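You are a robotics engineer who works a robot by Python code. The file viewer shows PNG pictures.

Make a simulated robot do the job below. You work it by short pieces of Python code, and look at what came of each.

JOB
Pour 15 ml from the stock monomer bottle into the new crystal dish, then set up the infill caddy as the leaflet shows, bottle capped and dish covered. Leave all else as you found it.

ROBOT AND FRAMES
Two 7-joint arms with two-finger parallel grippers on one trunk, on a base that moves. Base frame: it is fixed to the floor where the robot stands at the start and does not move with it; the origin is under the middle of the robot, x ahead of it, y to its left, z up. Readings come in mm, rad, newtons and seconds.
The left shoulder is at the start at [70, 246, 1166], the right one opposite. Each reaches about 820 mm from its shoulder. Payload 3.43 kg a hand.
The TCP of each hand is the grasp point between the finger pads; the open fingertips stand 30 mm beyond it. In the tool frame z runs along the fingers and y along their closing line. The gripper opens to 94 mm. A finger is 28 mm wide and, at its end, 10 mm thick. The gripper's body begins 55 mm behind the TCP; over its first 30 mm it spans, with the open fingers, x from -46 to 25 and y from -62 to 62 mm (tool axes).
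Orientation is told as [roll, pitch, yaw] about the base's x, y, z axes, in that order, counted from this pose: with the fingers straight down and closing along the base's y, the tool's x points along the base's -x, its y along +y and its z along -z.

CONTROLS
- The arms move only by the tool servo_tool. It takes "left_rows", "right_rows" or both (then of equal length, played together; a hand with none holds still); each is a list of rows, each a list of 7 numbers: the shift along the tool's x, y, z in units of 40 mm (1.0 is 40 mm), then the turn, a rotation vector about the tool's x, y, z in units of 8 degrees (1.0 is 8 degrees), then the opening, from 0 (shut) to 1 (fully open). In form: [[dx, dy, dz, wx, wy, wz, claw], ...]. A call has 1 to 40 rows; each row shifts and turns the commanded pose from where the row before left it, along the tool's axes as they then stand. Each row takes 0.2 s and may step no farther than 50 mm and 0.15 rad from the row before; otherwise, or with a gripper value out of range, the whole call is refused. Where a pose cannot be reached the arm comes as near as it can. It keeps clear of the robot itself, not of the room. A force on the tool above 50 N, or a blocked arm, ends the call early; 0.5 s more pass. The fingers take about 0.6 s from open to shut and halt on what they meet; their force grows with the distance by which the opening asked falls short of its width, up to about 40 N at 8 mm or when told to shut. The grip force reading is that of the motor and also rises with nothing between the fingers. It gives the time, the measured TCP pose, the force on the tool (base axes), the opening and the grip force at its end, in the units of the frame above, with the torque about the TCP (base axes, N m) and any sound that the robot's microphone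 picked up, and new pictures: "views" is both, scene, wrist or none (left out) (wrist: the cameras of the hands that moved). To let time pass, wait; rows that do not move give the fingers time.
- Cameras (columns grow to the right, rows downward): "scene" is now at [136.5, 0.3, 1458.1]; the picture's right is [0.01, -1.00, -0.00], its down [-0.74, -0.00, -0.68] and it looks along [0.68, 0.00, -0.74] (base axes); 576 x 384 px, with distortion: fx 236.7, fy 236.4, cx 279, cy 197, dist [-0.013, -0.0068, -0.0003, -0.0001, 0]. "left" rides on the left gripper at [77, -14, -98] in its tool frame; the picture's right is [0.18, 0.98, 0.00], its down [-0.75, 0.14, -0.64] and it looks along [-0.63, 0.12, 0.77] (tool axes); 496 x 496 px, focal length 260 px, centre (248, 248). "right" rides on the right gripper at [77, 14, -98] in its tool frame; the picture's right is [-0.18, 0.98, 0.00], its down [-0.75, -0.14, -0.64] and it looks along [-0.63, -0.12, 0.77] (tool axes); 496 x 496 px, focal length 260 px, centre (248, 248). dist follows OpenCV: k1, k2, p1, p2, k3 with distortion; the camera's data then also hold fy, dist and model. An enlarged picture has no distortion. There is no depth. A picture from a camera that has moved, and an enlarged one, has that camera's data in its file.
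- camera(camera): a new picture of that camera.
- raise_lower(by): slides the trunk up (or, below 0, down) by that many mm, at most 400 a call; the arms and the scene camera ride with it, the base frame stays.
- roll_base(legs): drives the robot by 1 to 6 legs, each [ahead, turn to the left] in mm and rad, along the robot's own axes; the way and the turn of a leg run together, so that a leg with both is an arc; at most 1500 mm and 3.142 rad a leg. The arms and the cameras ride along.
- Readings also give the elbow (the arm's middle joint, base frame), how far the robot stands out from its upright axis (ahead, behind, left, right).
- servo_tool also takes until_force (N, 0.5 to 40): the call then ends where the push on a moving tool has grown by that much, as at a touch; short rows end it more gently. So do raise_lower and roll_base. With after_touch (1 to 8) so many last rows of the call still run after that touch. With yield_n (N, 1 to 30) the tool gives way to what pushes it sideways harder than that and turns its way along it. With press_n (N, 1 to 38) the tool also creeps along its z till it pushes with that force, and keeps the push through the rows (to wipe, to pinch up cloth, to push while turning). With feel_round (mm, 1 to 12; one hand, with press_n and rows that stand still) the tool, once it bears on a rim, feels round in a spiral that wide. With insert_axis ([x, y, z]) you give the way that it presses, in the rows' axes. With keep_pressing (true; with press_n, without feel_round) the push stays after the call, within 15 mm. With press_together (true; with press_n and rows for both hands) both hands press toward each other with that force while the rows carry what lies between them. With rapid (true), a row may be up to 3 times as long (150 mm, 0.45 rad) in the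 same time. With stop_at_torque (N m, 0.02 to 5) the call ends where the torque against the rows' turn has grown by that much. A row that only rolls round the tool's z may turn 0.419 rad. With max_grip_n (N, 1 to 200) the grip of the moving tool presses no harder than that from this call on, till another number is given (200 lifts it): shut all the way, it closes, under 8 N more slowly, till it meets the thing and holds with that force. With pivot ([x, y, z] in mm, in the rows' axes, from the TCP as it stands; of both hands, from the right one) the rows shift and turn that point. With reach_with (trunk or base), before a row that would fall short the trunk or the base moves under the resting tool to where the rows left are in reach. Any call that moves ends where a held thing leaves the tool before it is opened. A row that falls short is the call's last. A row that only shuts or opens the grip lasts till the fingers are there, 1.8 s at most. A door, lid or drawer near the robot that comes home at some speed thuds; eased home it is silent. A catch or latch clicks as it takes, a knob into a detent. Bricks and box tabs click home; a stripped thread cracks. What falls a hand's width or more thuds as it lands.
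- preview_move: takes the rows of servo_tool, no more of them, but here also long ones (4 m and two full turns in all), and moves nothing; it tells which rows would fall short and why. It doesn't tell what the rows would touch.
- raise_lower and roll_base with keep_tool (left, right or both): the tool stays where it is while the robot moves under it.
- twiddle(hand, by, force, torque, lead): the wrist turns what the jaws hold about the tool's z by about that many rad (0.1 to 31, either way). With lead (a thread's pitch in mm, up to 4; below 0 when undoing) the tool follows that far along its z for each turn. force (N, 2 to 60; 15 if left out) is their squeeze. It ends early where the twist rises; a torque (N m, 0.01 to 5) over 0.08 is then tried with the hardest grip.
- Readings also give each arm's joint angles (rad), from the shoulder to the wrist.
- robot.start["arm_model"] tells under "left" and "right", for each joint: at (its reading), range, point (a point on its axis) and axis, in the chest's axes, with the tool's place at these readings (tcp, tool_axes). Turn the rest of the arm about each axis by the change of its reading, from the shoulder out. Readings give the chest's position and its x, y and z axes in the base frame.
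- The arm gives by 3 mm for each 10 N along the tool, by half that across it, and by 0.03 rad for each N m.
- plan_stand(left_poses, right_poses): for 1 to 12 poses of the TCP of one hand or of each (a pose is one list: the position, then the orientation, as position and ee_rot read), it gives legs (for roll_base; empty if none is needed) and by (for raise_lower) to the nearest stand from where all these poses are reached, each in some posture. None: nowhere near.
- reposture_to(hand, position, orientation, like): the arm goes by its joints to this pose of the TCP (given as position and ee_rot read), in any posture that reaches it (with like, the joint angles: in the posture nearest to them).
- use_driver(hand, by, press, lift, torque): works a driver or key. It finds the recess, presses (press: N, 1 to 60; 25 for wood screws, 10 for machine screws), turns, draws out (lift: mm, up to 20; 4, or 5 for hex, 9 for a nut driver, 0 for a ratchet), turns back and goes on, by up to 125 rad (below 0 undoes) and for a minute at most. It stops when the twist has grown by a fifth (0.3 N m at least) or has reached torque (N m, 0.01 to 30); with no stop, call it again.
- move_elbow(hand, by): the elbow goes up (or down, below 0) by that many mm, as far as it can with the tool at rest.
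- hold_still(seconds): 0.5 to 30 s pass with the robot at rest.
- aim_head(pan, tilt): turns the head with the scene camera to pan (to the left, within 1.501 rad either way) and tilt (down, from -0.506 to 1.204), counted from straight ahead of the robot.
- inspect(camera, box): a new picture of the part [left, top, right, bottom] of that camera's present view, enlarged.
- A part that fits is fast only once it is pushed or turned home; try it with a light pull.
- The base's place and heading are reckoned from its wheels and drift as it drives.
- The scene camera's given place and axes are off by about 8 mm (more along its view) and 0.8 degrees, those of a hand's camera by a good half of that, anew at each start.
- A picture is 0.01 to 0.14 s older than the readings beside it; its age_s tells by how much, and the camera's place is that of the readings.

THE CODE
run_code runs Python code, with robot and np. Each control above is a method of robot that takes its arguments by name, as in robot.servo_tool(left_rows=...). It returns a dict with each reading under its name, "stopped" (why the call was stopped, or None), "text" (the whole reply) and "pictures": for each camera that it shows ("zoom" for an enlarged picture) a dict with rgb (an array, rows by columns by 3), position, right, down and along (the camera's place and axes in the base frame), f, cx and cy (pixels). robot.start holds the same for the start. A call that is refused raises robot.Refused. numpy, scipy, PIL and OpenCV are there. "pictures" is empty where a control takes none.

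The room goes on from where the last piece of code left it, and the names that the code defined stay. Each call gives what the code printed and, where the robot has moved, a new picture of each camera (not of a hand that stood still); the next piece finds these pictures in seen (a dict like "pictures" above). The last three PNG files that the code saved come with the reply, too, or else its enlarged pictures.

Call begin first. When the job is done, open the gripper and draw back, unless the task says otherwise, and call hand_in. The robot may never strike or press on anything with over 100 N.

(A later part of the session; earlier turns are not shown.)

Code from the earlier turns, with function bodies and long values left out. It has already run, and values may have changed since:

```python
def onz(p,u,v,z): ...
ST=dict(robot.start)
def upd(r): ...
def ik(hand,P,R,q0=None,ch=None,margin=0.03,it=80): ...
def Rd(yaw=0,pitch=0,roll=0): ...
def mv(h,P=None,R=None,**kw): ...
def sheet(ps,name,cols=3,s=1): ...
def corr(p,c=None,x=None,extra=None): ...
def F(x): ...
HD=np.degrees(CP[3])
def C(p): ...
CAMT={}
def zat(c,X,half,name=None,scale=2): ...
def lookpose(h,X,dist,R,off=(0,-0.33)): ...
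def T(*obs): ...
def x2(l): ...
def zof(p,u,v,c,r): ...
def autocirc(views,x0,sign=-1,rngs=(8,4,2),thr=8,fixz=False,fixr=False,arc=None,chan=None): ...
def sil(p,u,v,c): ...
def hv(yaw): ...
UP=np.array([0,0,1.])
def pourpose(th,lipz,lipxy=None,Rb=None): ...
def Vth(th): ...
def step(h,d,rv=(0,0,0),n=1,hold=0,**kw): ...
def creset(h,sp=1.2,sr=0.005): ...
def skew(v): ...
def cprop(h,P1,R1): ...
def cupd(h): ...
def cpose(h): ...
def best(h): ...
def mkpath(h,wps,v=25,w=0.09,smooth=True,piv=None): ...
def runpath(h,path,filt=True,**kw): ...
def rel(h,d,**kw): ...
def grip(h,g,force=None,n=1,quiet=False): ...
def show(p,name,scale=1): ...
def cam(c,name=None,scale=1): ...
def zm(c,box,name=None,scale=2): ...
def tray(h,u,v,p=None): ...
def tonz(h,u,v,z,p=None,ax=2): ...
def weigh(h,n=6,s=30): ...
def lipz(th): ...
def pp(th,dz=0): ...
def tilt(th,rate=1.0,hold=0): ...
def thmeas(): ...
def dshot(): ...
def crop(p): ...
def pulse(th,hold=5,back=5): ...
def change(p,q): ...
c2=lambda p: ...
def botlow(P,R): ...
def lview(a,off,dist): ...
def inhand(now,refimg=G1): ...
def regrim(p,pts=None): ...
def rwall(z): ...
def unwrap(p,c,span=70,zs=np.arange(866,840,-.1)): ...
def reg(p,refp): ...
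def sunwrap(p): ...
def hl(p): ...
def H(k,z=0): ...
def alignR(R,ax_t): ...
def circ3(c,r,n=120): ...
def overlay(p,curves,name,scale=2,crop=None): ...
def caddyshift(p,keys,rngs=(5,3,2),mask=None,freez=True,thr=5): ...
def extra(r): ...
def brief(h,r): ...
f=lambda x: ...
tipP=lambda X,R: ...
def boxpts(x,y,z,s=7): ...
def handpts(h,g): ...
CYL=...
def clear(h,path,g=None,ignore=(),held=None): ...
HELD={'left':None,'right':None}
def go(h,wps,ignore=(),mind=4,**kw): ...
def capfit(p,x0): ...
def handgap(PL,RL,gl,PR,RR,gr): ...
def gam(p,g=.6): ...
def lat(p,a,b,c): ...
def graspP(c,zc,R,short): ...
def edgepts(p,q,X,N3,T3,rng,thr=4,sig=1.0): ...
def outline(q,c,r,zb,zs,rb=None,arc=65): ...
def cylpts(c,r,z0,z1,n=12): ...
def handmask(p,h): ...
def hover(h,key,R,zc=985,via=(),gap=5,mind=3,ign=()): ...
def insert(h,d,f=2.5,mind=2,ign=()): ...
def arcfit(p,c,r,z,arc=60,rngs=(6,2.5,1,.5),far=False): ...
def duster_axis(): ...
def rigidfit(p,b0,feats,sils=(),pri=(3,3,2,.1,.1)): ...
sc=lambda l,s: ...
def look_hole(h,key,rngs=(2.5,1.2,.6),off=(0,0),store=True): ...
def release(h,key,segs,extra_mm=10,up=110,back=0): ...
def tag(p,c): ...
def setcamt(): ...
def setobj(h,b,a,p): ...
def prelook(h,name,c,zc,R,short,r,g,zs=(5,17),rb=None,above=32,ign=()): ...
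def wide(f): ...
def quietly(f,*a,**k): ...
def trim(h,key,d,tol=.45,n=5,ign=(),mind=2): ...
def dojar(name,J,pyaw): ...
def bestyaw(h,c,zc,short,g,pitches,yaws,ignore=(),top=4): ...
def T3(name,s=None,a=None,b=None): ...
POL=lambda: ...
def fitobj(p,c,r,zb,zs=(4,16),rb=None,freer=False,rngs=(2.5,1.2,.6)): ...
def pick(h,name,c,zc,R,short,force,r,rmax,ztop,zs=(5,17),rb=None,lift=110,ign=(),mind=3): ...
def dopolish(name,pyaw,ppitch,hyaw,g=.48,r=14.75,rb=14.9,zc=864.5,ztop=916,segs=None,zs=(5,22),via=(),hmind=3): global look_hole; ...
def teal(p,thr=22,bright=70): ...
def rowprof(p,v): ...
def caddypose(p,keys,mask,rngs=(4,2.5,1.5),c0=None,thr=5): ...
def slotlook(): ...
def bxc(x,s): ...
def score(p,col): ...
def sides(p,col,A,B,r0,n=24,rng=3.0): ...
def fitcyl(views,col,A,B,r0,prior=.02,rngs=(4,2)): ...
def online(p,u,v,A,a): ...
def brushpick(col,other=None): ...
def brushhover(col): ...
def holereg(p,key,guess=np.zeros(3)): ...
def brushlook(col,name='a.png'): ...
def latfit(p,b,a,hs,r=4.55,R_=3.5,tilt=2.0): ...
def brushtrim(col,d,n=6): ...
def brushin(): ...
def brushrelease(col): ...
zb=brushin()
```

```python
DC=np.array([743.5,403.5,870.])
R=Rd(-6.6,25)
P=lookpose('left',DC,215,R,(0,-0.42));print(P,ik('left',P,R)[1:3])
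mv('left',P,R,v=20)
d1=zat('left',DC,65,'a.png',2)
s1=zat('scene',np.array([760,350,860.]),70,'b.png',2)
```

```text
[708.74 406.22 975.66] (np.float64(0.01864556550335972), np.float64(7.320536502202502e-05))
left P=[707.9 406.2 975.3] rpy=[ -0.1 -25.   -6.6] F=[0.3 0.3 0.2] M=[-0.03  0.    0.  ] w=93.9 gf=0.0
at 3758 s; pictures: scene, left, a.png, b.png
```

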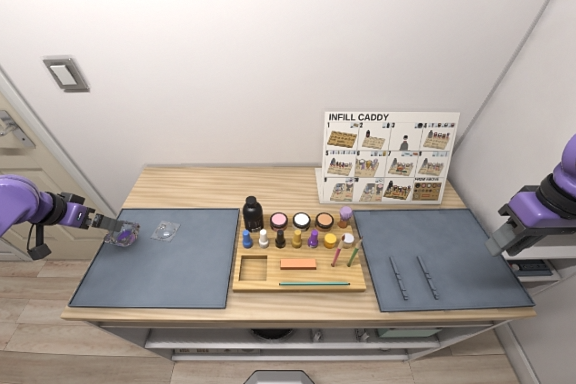

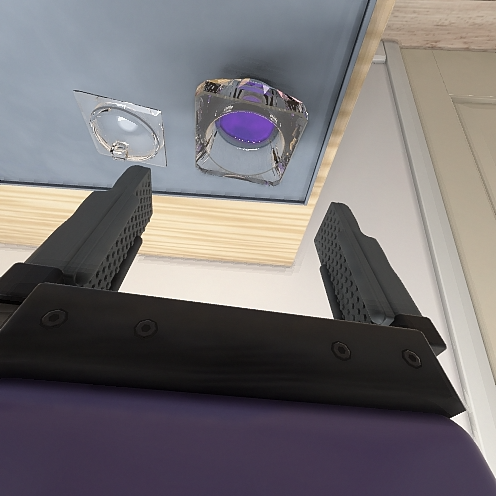

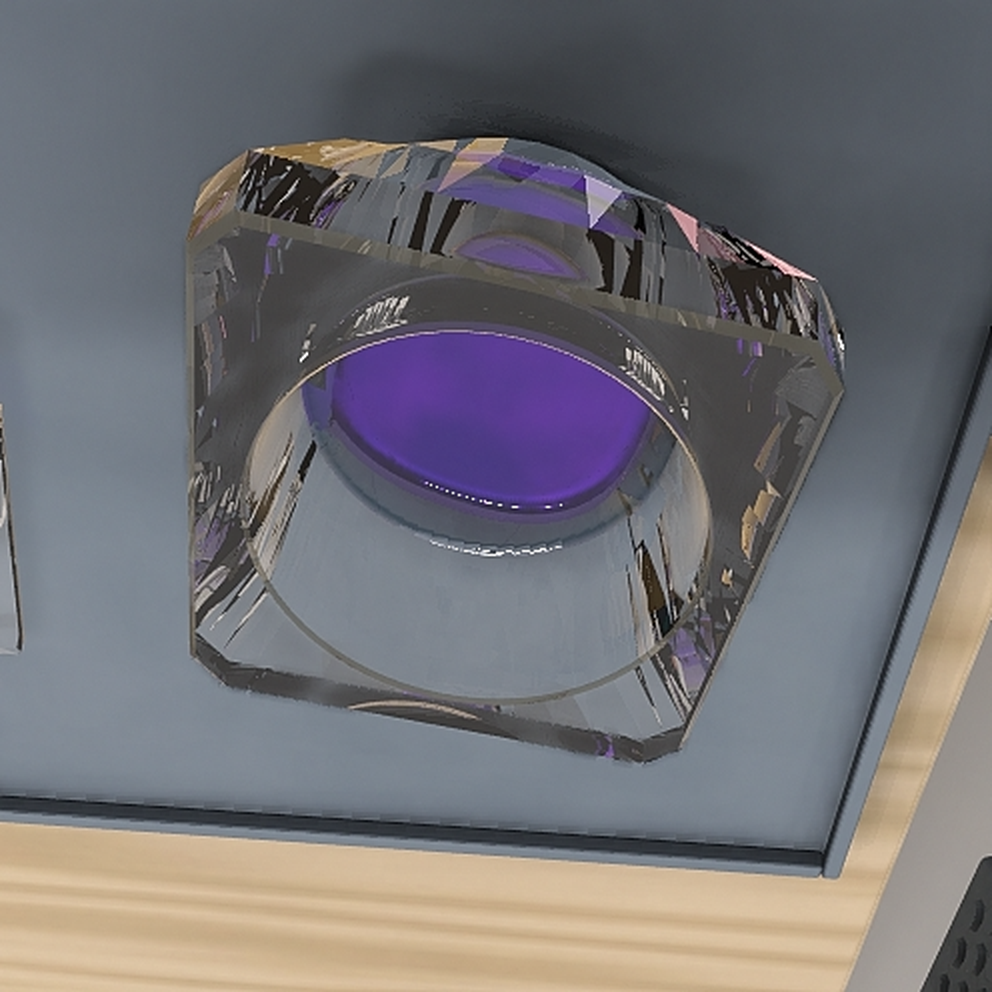

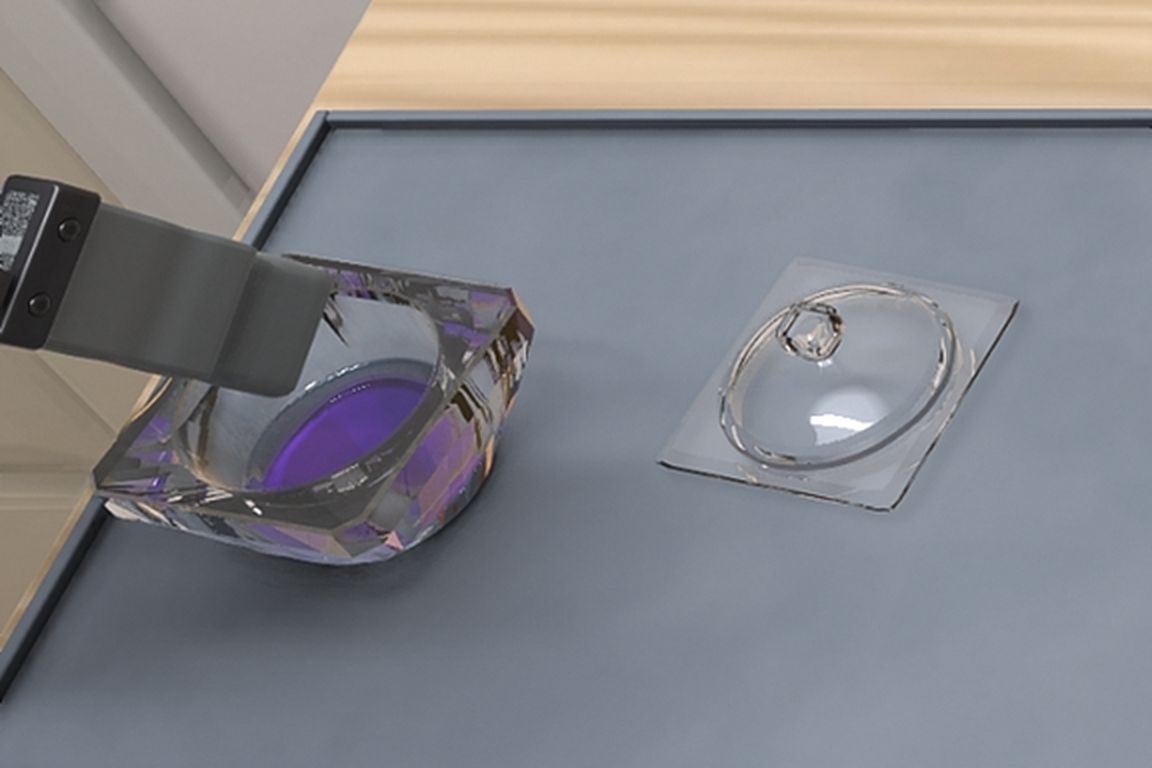

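```python
for pt in (45,50,55,60):
  for ds in (200,230):
    R=Rd(-6.6,pt);P=lookpose('left',DC,ds,R,(0,-0.48))
    print(pt,ds,P,ik('left',P,R)[1:3],list(clear('left',[(P,R)]).items())[:2], P+R@CAMT['left'][0])
```

```text
45 200 [693.08 410.73 958.92] (np.float64(0.03564700572784937), np.float64(0.0001993634093776069)) [('dish', (49.1, 'finger')), ('mats', (87.8, 'finger'))] [572.04 414.62 972.36]
45 230 [667.36 412.4  974.27] (np.float64(0.0007309654377533165), np.float64(2.9075209353719956e-06)) [('dish', (70.6, 'finger')), ('mats', (103.2, 'finger'))] [546.32 416.29 987.71]
50 200 [685.57 411.6  954.14] (np.float64(0.0014683591978690035), np.float64(7.019872552919691e-06)) [('dish', (46.5, 'finger')), ('mats', (84.1, 'finger'))] [563.82 415.57 957.01]
50 230 [658.62 413.41 967.19] (np.float64(0.0063779303743510506), np.float64(3.708751156043584e-05)) [('dish', (67.8, 'finger')), ('mats', (97.2, 'finger'))] [536.87 417.39 970.06]
55 200 [678.51 412.42 948.73] (np.float64(0.022257402644806617), np.float64(9.895892785493839e-05)) [('dish', (43.9, 'finger')), ('mats', (71.2, 'camera'))] [556.97 416.37 941.  ]
55 230 [650.53 414.35 959.38] (np.float64(0.0010293986737803928), np.float64(4.868920747615702e-06)) [('dish', (65.3, 'finger')), ('mats', (84.0, 'camera'))] [528.99 418.3  951.65]
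60 200 [671.94 413.18 942.71] (np.float64(0.0022568878923650486), np.float64(1.1235107982103851e-05)) [('dish', (41.4, 'finger')), ('mats', (52.5, 'camera'))] [551.53 417.   924.45]
60 230 [643.15 415.2  950.88] (np.float64(0.061746242881211985), np.float64(0.0002611136796686688)) [('dish', (63.1, 'finger')), ('mats', (65.2, 'camera'))] [522.73 419.02 932.62]
at 3758 s; pictures: none, as the robot has not moved
```

```python
l1=zat('left',np.array([778.3,293,850.]),55)
R=Rd(-6.6,60);P=lookpose('left',DC,200,R,(0,-0.48))
mv('left',P,R,v=15)
d2=zat('left',np.array([743.5,403.5,860.]),60,'a.png',2)
l2=zat('left',np.array([778.3,293,850.]),55,'b.png',2)
show(l1,'c.png',2)
```

```text
left P=[672.  412.3 943.4] rpy=[ -0.5 -60.2  -6.6] F=[-0.1 -0.7  0.8] M=[-0.04  0.01 -0.01] w=93.9 gf=0.0
at 3760 s; pictures: scene, left, a.png, b.png, c.png
```

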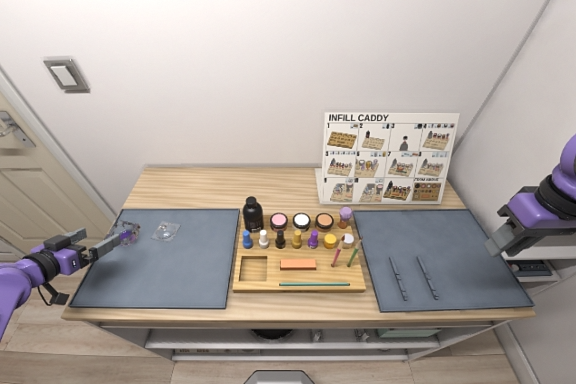

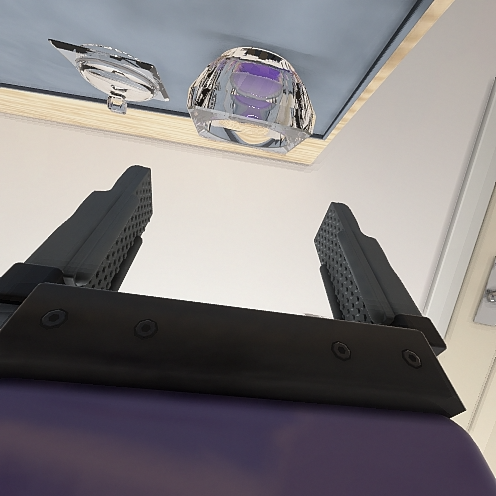

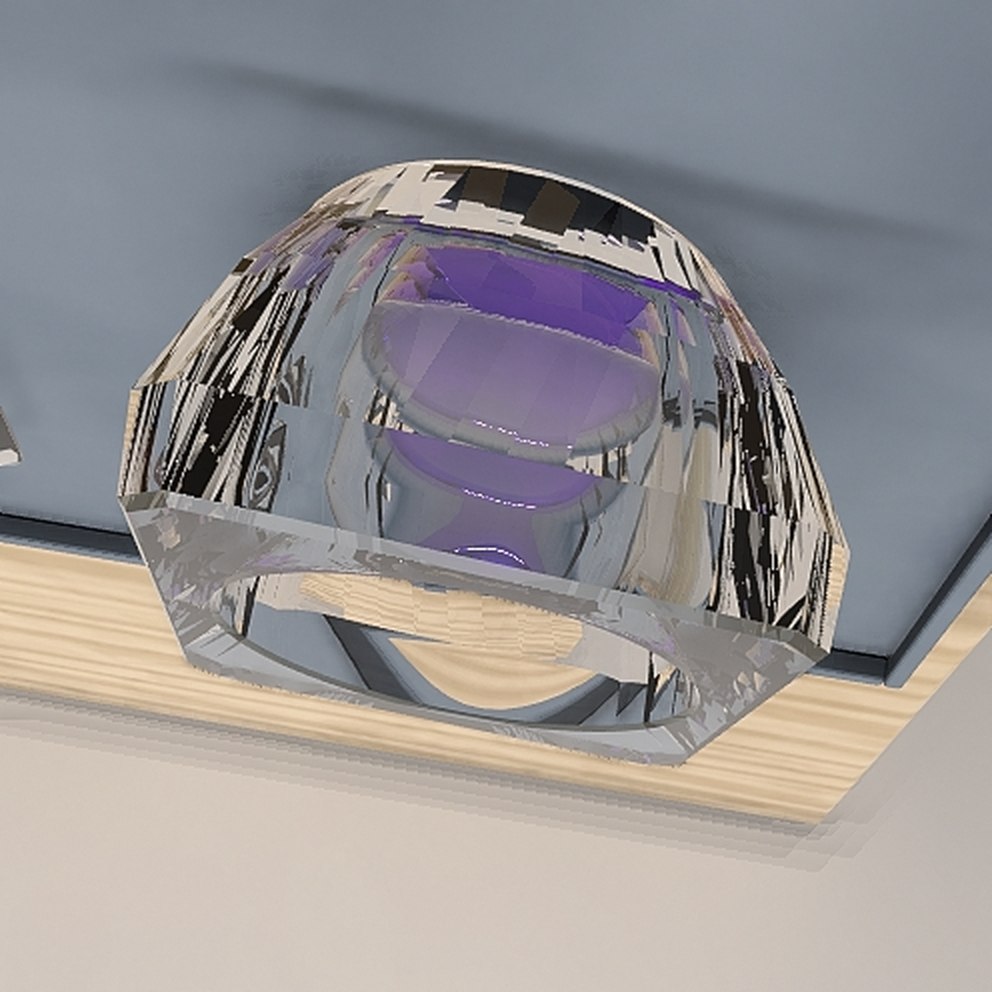

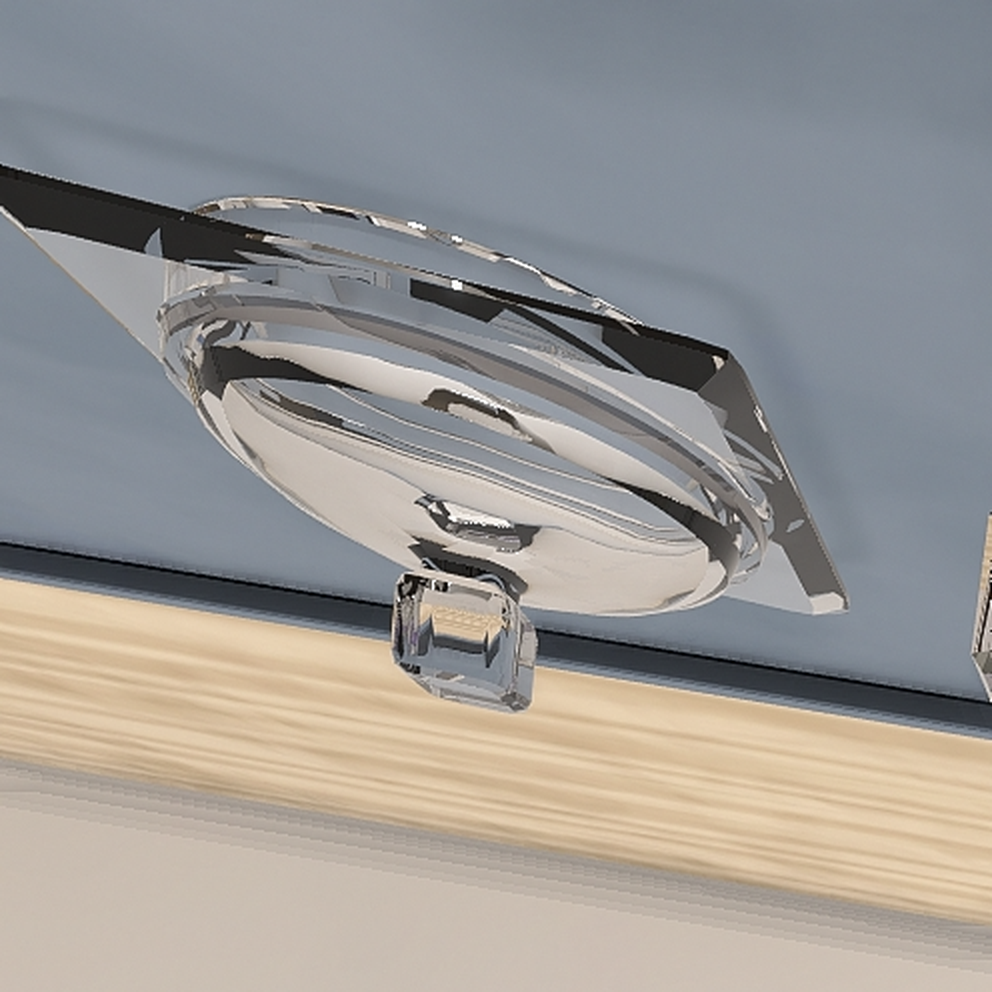

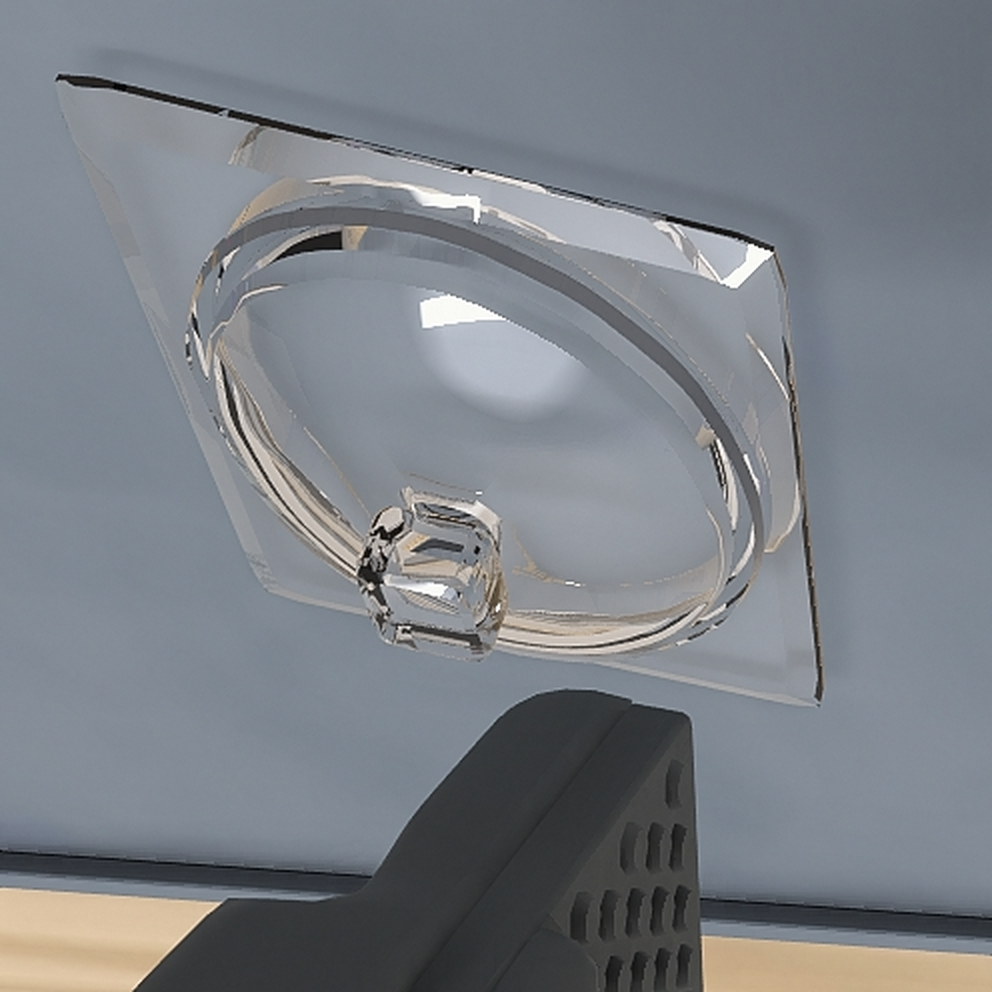

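```python
print('dish top');
A=[T((d1,238,210),(d2,163,492)),T((d1,820,342),(d2,797,628)),T((d1,189,241),(d2,119,496)),T((d1,843,392),(d2,830,652)),T((d1,192,655),(d2,187,662)),T((d1,682,748),(d2,682,765))]
print('band bottom');T((d1,246,150),(d2,178,380));T((d1,198,192),(d2,134,388));T((d1,843,335),(d2,848,548))
zt=np.mean([a[2] for a in A[:4]]);print(zt)
pts=np.array([onz(corr(d1),u/2,v/2,zt) for u,v in[(238,210),(820,342),(843,392),(682,748),(645,762),(226,686),(192,655),(189,241)]]);print(pts)
for i,j in((0,1),(2,3),(4,5),(6,7)):
    d=pts[j]-pts[i];print(np.degrees(np.arctan2(d[1],d[0])),np.linalg.norm(d))
print(pts.mean(0))
print('lid');T((l1,776,250),(l2,729,351));T((l1,822,704),(l2,848,608))
T((l1,395,640),(l2,404,668));T((l1,487,655),(l2,500,697))
```

```text
dish top
[702.05 375.15 878.85] [0.08 0.08]
[709.73 437.98 878.4 ] [0.08 0.08]
[706.29 369.62 878.63] [0.2 0.2]
[715.52 442.35 878.41] [0.36 0.36]
[768.5  362.82 879.8 ] [0.43 0.43]
[776.75 434.45 879.85] [0.14 0.14]
band bottom
[702.26 374.72 868.81] [0.43 0.43]
[708.01 368.87 868.1 ] [0.51 0.51]
[716.21 442.36 867.98] [0.08 0.08]
878.573156283394
[[702.22 375.01 878.57]
 [709.61 437.87 878.57]
 [715.4  441.95 878.57]
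 [778.27 434.52 878.57]
 [782.38 429.56 878.57]
 [775.62 366.34 878.57]
 [769.81 362.02 878.57]
 [706.28 369.41 878.57]]
83.29577666752441 63.29098667719238
-6.738325743379029 63.30853506572445
-96.10585701611483 63.582352212704635
173.36329783165436 63.956955637876725
[742.45 402.08 878.57]
lid
[747.95 330.26 843.71] [0.16 0.16]
[813.39 320.27 843.99] [0.07 0.07]
[781.44 284.44 868.67] [1.71 1.71]
[780.81 295.53 870.04] [1.29 1.29]
at 3760 s; pictures: none, as the robot has not moved
```

```python
DC=np.array([742.5,402.1,878.6]);DY=-6.6
CYL['dish']=[(DC[0],DC[1],49,880)]
R=Rd(DY,0);Pg=np.array([DC[0],DC[1],862+30.])
print(ik('left',Pg,R)[1:3],ik('left',H('dish',892),Rd(HD,0))[1:3])
print(list(clear('left',[(H('dish',892),Rd(HD,0))],g=.9).items())[:6])
go('left',[(np.array([690,410,985.]),Rd(DY,30)),(Pg+UP*40,R)],v=14)
d3=zat('left',DC,65,'a.png',2)
```

```text
(np.float64(0.002490486282135122), np.float64(3.6404032989736523e-06)) (np.float64(191.00210487423442), np.float64(0.5127193562753993))
[('wall', (381.3, 'wrist')), ('shelf', (664.3, 'body')), ('leaflet2', (700.3, 'finger')), ('pinkbrush', (719.7, 'finger')), ('greenbrush', (729.4, 'finger')), ('bottle', (752.6, 'finger'))]
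left P=[741.6 402.3 932.1] rpy=[-0.2  0.  -6.6] F=[-1.  -0.3 -0.4] M=[-0.02 -0.05  0.04] w=93.9 gf=0.1
at 3764 s; pictures: scene, left, a.png
```

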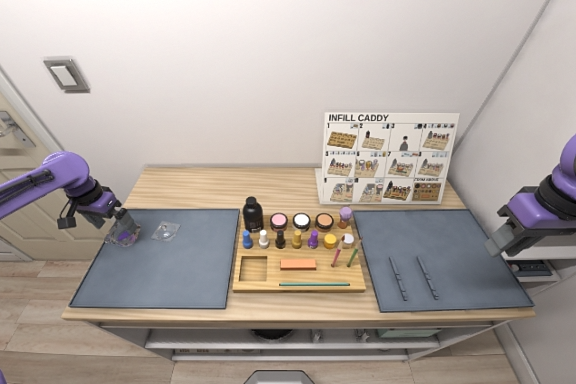

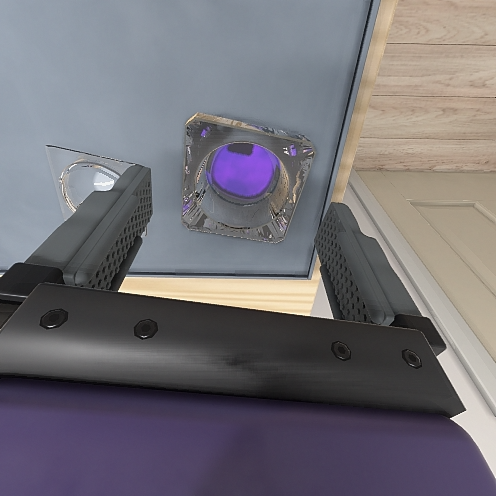

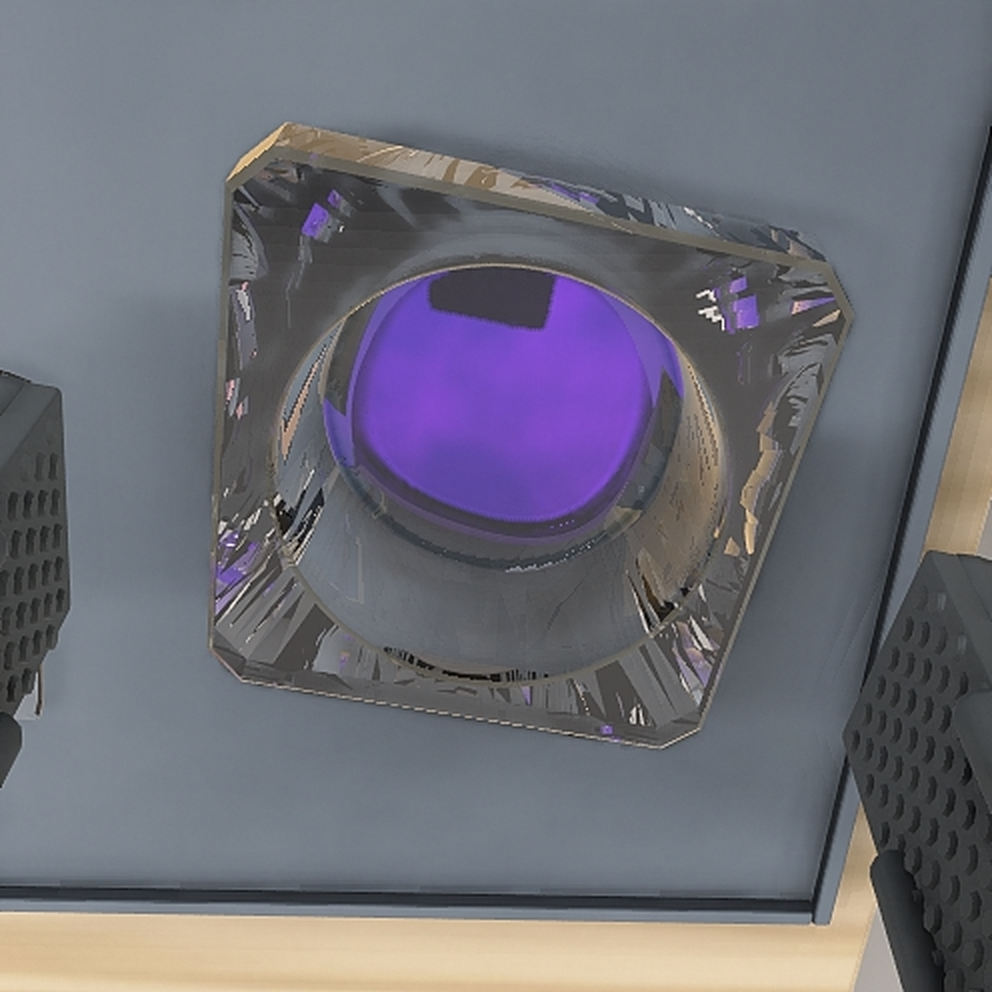

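```python
print(H('dish'))
PK=np.r_[H('dish')[:2],892]
print(ik('left',PK,Rd(HD,0))[1:3])
print(list(clear('left',[(PK,Rd(HD,0))],g=.9).items())[:6])
uv3=[(278,144),(832,264),(854,315),(699,732),(662,749),(243,683),(209,648),(224,184)]
uv1=[(238,210),(820,342),(843,392),(682,748),(645,762),(226,686),(192,655),(189,241)]
for a,b in zip(uv3,uv1):T((d3,*a),(d1,*b))
def sq(p,uv,z):
    pts=np.array([onz(corr(p),u/2,v/2,z) for u,v in uv])
    an=[((np.degrees(np.arctan2(*(pts[j]-pts[i])[1::-1]))+45)%90)-45 for i,j in((0,1),(2,3),(4,5),(6,7))]
    m=[(pts[i]+pts[j])/2 for i,j in((0,1),(2,3),(4,5),(6,7))]
    print('c',pts.mean(0),'yaw',np.round(an,2),'w',np.linalg.norm(m[0]-m[2]).round(2),np.linalg.norm(m[1]-m[3]).round(2));return pts.mean(0),np.mean(an)
for z in(878.6,880):sq(d3,uv3,z)
```

```text
[667.25   2.4  857.41]
(np.float64(0.028149087142487744), np.float64(1.8060155280867344e-05))
[('caddy', (4.5, 'finger')), ('block', (19.0, 'finger')), ('mats', (22.0, 'finger')), ('counter', (30.0, 'finger')), ('file', (33.4, 'finger')), ('blue', (35.6, 'body'))]
[702.52 375.22 878.15] [0.31 0.31]
[709.95 438.43 878.35] [0.52 0.52]
[715.38 442.35 878.81] [0.45 0.45]
[780.62 435.21 876.77] [0.38 0.38]
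[783.93 430.02 877.42] [0.31 0.31]
[776.99 366.35 877.4 ] [0.34 0.34]
[771.09 361.93 877.43] [0.26 0.26]
[707.56 368.97 876.77] [0.03 0.03]
c [742.98 402.69 878.6 ] yaw [-6.81 -6.88 -6.34 -6.23] w 73.91 73.61
c [742.25 402.68 880.  ] yaw [-6.81 -6.88 -6.34 -6.23] w 73.21 72.91
at 3764 s; pictures: none, as the robot has not moved
```

```python
DC=np.array([742.7,402.5,878.6]);Pg=np.array([DC[0],DC[1],892.5]);R=Rd(-6.6,0)
r=mv('left',Pg,R,v=4,until_force=3,ignore=('dish',),fix=1)
print(best('left')[0])
d4=zat('left',DC,62,'a.png',2)
s=zat('scene',DC,60,'b.png',2)
```

```text
left P=[742.8 402.4 892.3] rpy=[-0.2 -0.1 -6.6] F=[ 0.8  0.4 -0.6] M=[0.02 0.01 0.  ] w=93.9 gf=0.0
[742.81 402.44 892.25]
at 3768 s; pictures: scene, left, a.png, b.png
```

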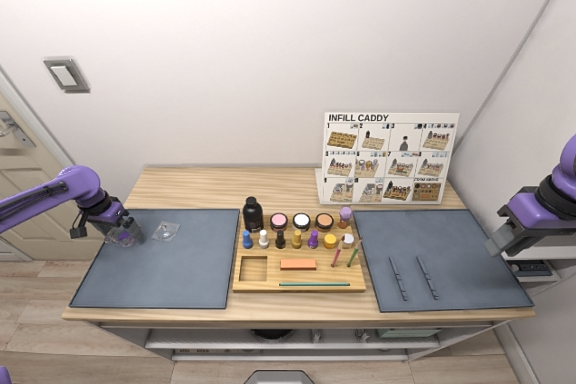

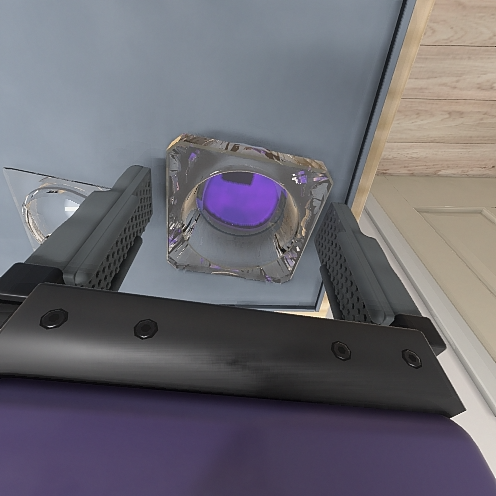

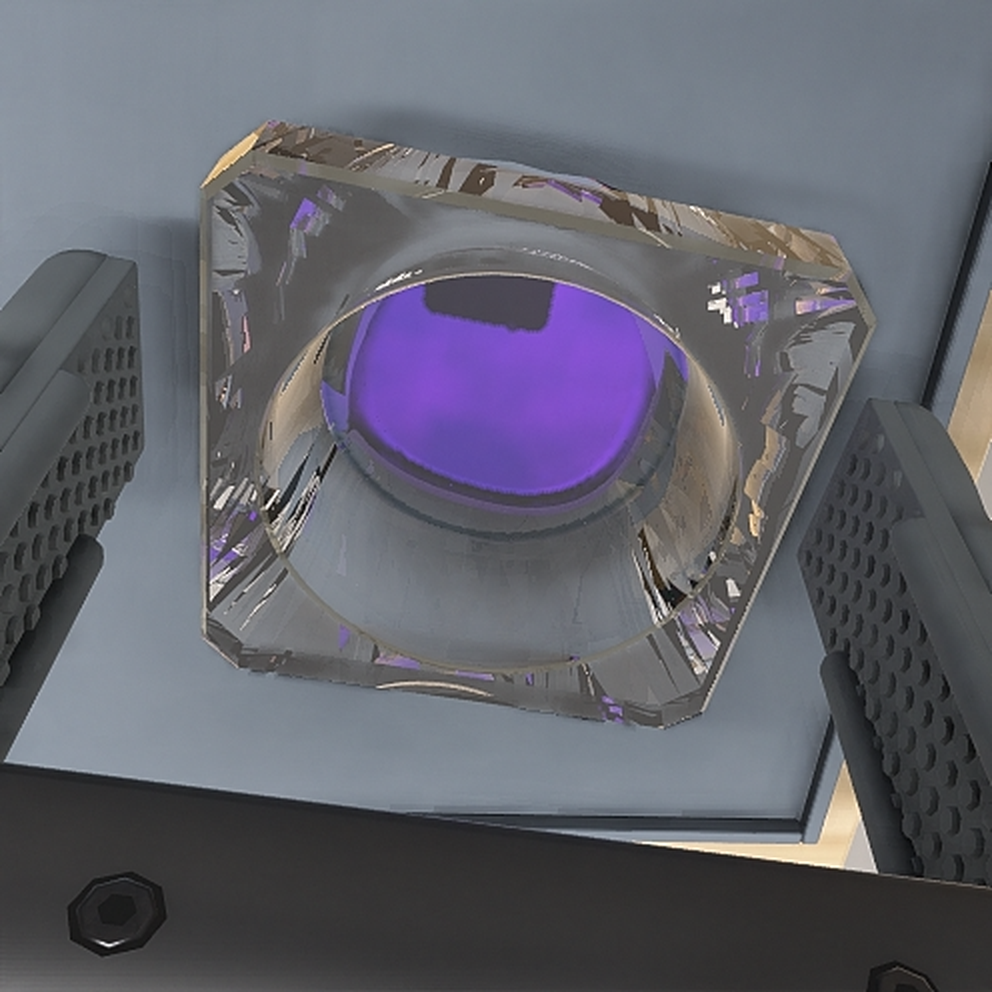

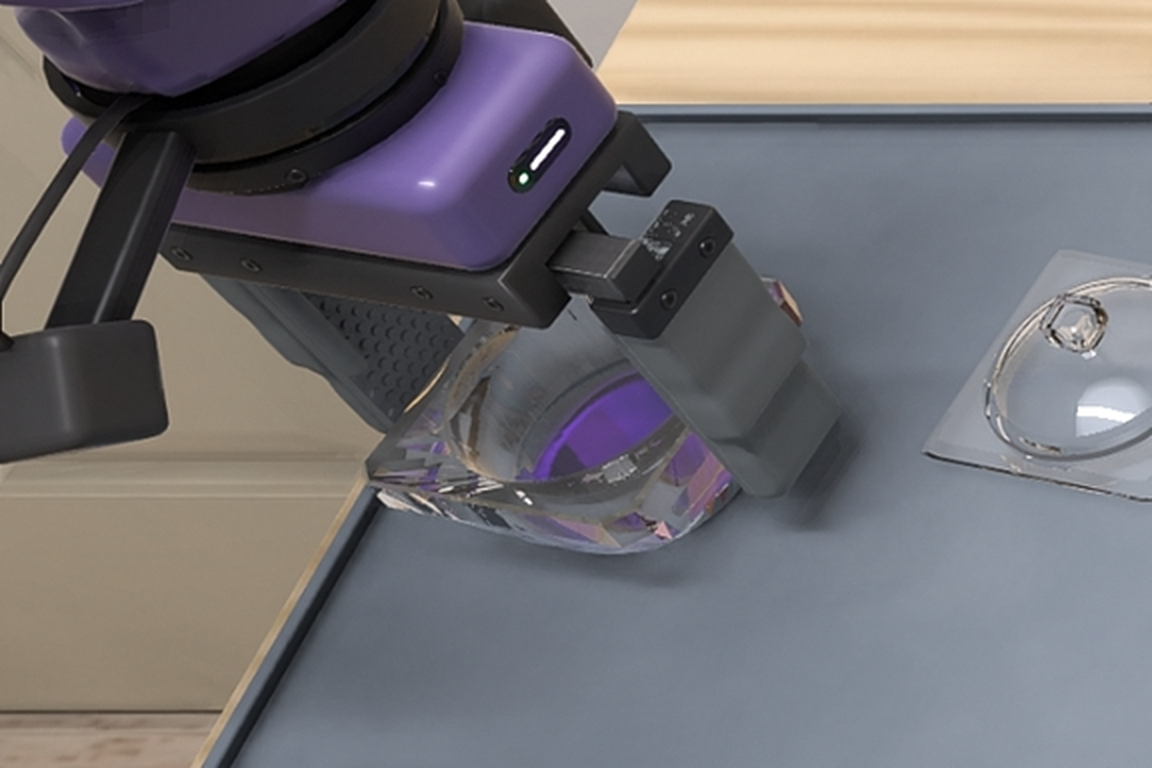

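```python
uv4=[(258,148),(853,272),(877,323),(703,711),(663,728),(241,668),(202,636),(200,187)]
def sqt(h,p,uv,z):
    pts=np.array([tonz(h,u/2,v/2,z,p) for u,v in uv])
    an=[((np.degrees(np.arctan2(*(pts[j]-pts[i])[1::-1]))+45)%90)-45 for i,j in((0,1),(2,3),(4,5),(6,7))]
    m=[(pts[i]+pts[j])/2 for i,j in((0,1),(2,3),(4,5),(6,7))]
    print('tool c',pts.mean(0),'rot',np.round(an,2),'w',np.linalg.norm(m[0]-m[2]).round(2),np.linalg.norm(m[1]-m[3]).round(2));return pts.mean(0),np.mean(an)
c,a=sqt('left',d4,uv4,13.6);sq(d4,uv4,878.6)
if abs(c[1])<1.2:
    grip('left',.85,n=3)
    grip('left',0,force=6,n=8)
    grip('left',0,force=28,n=5)
    upd(robot.hold_still(seconds=1));print(brief('left',ST))
    d5=zm('left',[157,123,361,327],'a.png',2) if False else zat('left',DC,62,'a.png',2)
```

```text
tool c [-0.38  0.72 13.6 ] rot [ 0.41  0.2   0.05 -0.1 ] w 73.94 73.59
c [743.16 403.04 878.6 ] yaw [-7.   -6.81 -6.51 -6.58] w 73.92 73.47
left P=[742.4 402.5 892.5] rpy=[-0.2 -0.1 -6.6] F=[ 0.29 -0.09  0.01] M=[ 0.04 -0.01 -0.03] w=79.7 gf=0.0
left P=[742.4 402.5 892.5] rpy=[-0.1 -0.1 -6.6] F=[0.01 0.08 0.47] M=[ 0.03 -0.01 -0.01] w=73.6 gf=8.1
left P=[742.4 402.3 892.5] rpy=[-0.1 -0.1 -6.6] F=[-0.06  0.92  0.94] M=[ 0.04  0.01 -0.01] w=73.7 gf=22.9
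left P=[742.4 402.3 892.5] rpy=[-0.1 -0.1 -6.6] F=[-0.02  0.91  0.68] M=[ 0.01 -0.04  0.  ] w=73.7 gf=23.1
at 3774 s; pictures: scene, left, a.png
```

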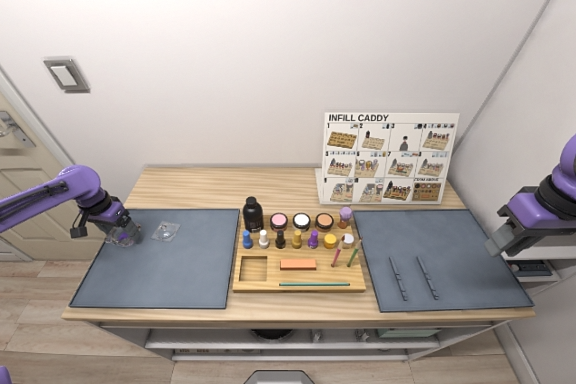

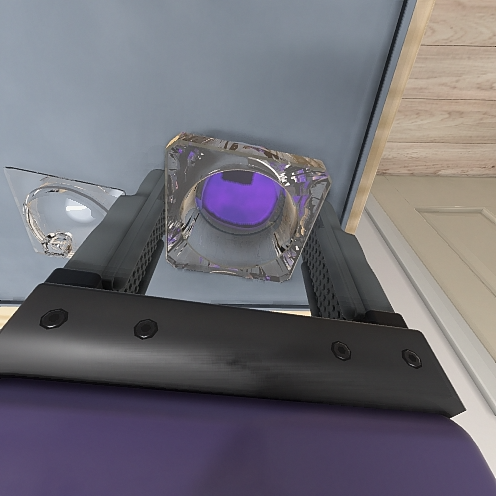

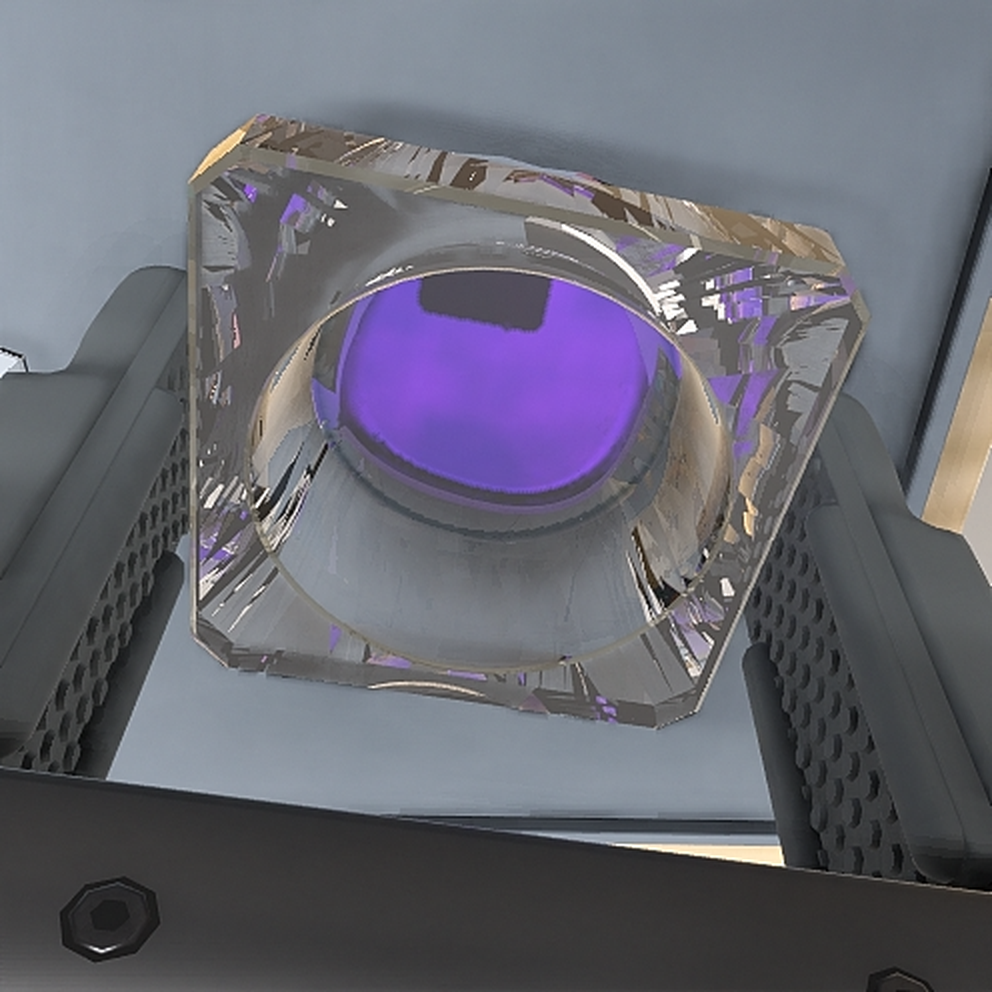

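```python
def dishimg():return zm('left',[144,107,349,312])
e0=dishimg()
HELD['left']=np.vstack([boxpts((-37,37),(-37,37),(13,36)),cylpts((0,0),30,36,53.5)])
CYL.pop('dish')
r=rel('left',[0,0,6],v=1.5,ignore=('mats','counter'))
upd(robot.hold_still(seconds=2));print(brief('left',ST))
e1=dishimg()
sheet([e0,e1],'a.png',2,1.3)
s=zat('scene',DC,60,'b.png',2)
```

```text
left P=[742.7 402.4 898.2] rpy=[-0.2 -0.1 -6.6] F=[-0.8 -0.4 -0.8] M=[-0.03 -0.01  0.02] w=73.7 gf=23.2
left P=[742.7 402.5 898.2] rpy=[-0.2 -0.1 -6.6] F=[ 0.25 -0.04 -1.35] M=[-0.03  0.    0.03] w=73.7 gf=23.6
at 3777 s; pictures: scene, left, a.png, b.png
```

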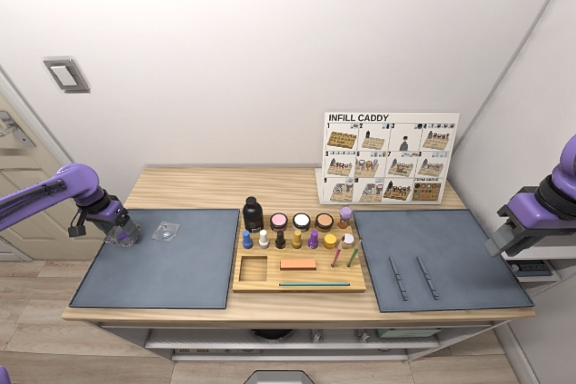

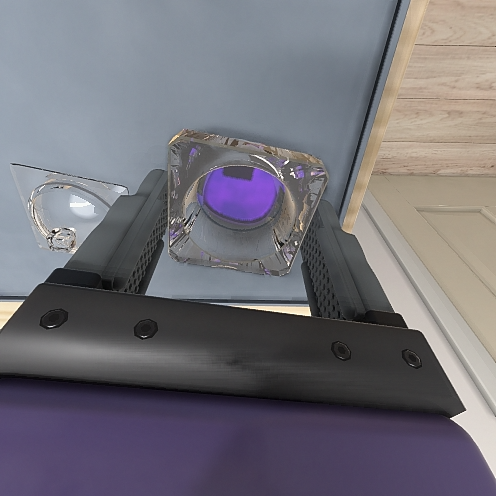

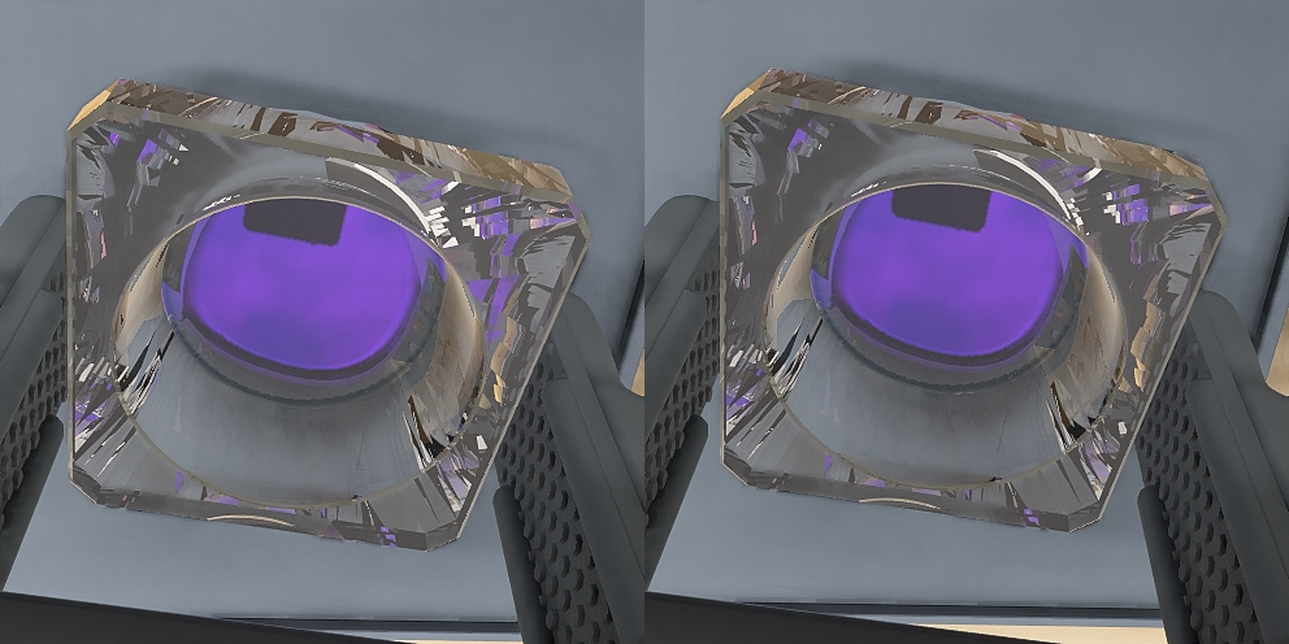

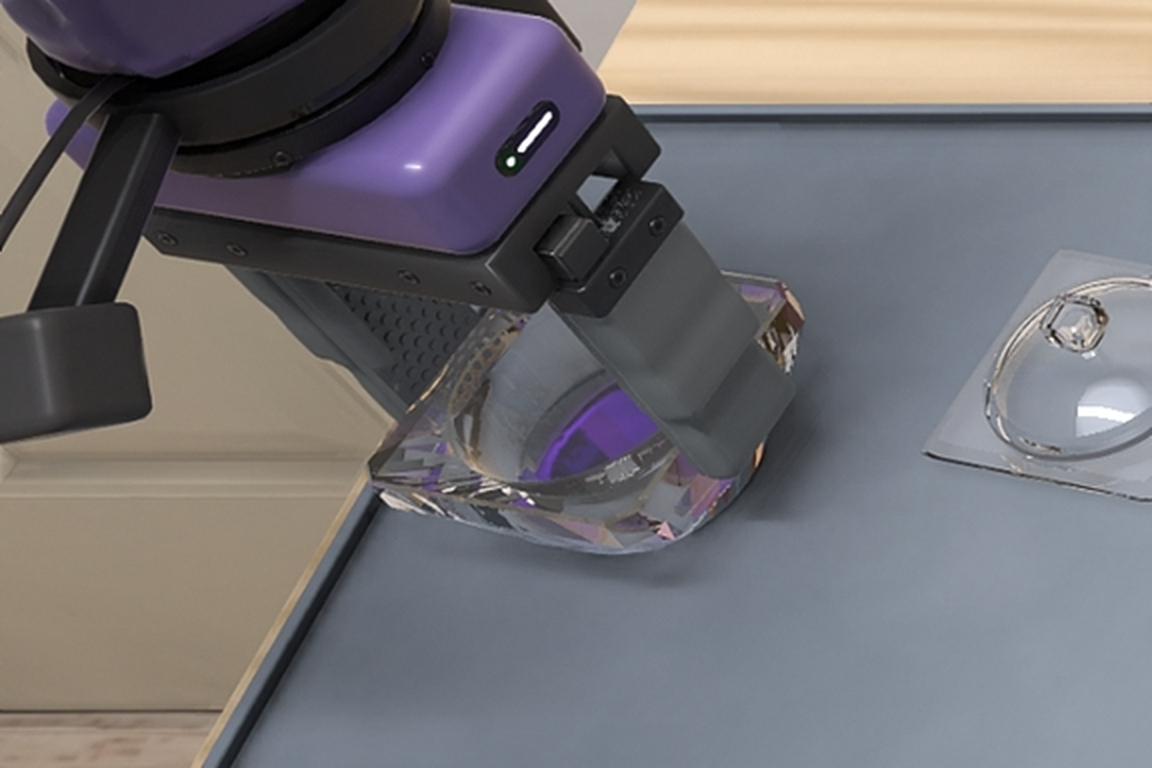

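```python
r=grip('left',.9,n=4)
HELD['left']=None
r=mv('left',np.array([DC[0],DC[1],891.5]),Rd(-6.6,0),v=2,until_force=3,fix=1)
r=grip('left',0,force=30,n=1);print(r['text'])
for i in range(3):r=grip('left',0,n=3)
e2=dishimg();show(e2,'a.png',2)
```

```text
left P=[742.3 402.3 898.6] rpy=[-0.2 -0.1 -6.6] F=[ 0.12 -0.01 -0.34] M=[-0.03 -0.02 -0.01] w=84.5 gf=0.0
left P=[743.2 402.4 891.6] rpy=[-0.2 -0.1 -6.6] F=[ 0.7 -0.5  0. ] M=[ 0.02 -0.01  0.  ] w=84.5 gf=0.0
left P=[743.2 402.5 891.6] rpy=[-0.2 -0.1 -6.6] F=[-0.11  0.05  0.23] M=[ 0.01  0.01 -0.02] w=73.5 gf=28.4
time: 3780.9
left_position: [743.9, 402.5, 891.6]
left_ee_rot: [-0.003, -0.002, -0.116]
left_wrist_force: [0.4, 0.3, 0.0]
left_mean force: [-0.11, 0.05, 0.23]
left_moment: [0.01, 0.01, -0.02]
left_grip_width: 73.5
left_gripper_force: 28.4
left_joint angles: [2.014, 1.175, 0.782, 1.504, -0.953, -1.435, 0.457]
left_elbow: [429.3, 426.1, 1194.4]
right_position: [629.1, -479.0, 1100.3]
right_ee_rot: [-0.002, -0.004, 0.066]
right_wrist_force: [-0.1, -1.0, -0.3]
right_mean force: [0.14, -0.1, 0.02]
right_moment: [-0.02, -0.02, -0.03]
right_grip_width: 22.7
right_gripper_force: 0.2
right_joint angles: [1.494, 1.724, 2.068, 2.182, -0.37, -2.445, 1.445]
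right_elbow: [348.5, -622.4, 1172.0]
left joints allow a turn about the tool's z of: [3.491, -3.665]
trunk travel left (down, up): [-736.0, 104.0]
robot x, y, heading: [262.3, -94.3, 0.063]
stands out: [570.0, 272.0, 574.0, 603.0]
chest position: [262.0, -92.0, 1156.1]
chest axes: [[0.998, 0.0638, 0.0], [-0.0638, 0.998, 0.0], [0.0, 0.0, 1.0]]
head pan, tilt: [0.002, 0.829]
left P=[743.2 402.5 891.6] rpy=[-0.2 -0.1 -6.6] F=[-0.15  0.33  0.45] M=[-0.01  0.02 -0.01] w=73.5 gf=28.0
left P=[743.2 402.5 891.6] rpy=[-0.2 -0.1 -6.6] F=[-0.3   0.18  0.26] M=[ 0.    0.02 -0.01] w=73.5 gf=28.1
left P=[743.2 402.5 891.6] rpy=[-0.2 -0.1 -6.6] F=[-0.31  0.35  0.3 ] M=[ 0.01 -0.03  0.03] w=73.5 gf=28.3
at 3783 s; pictures: scene, left, a.png
```

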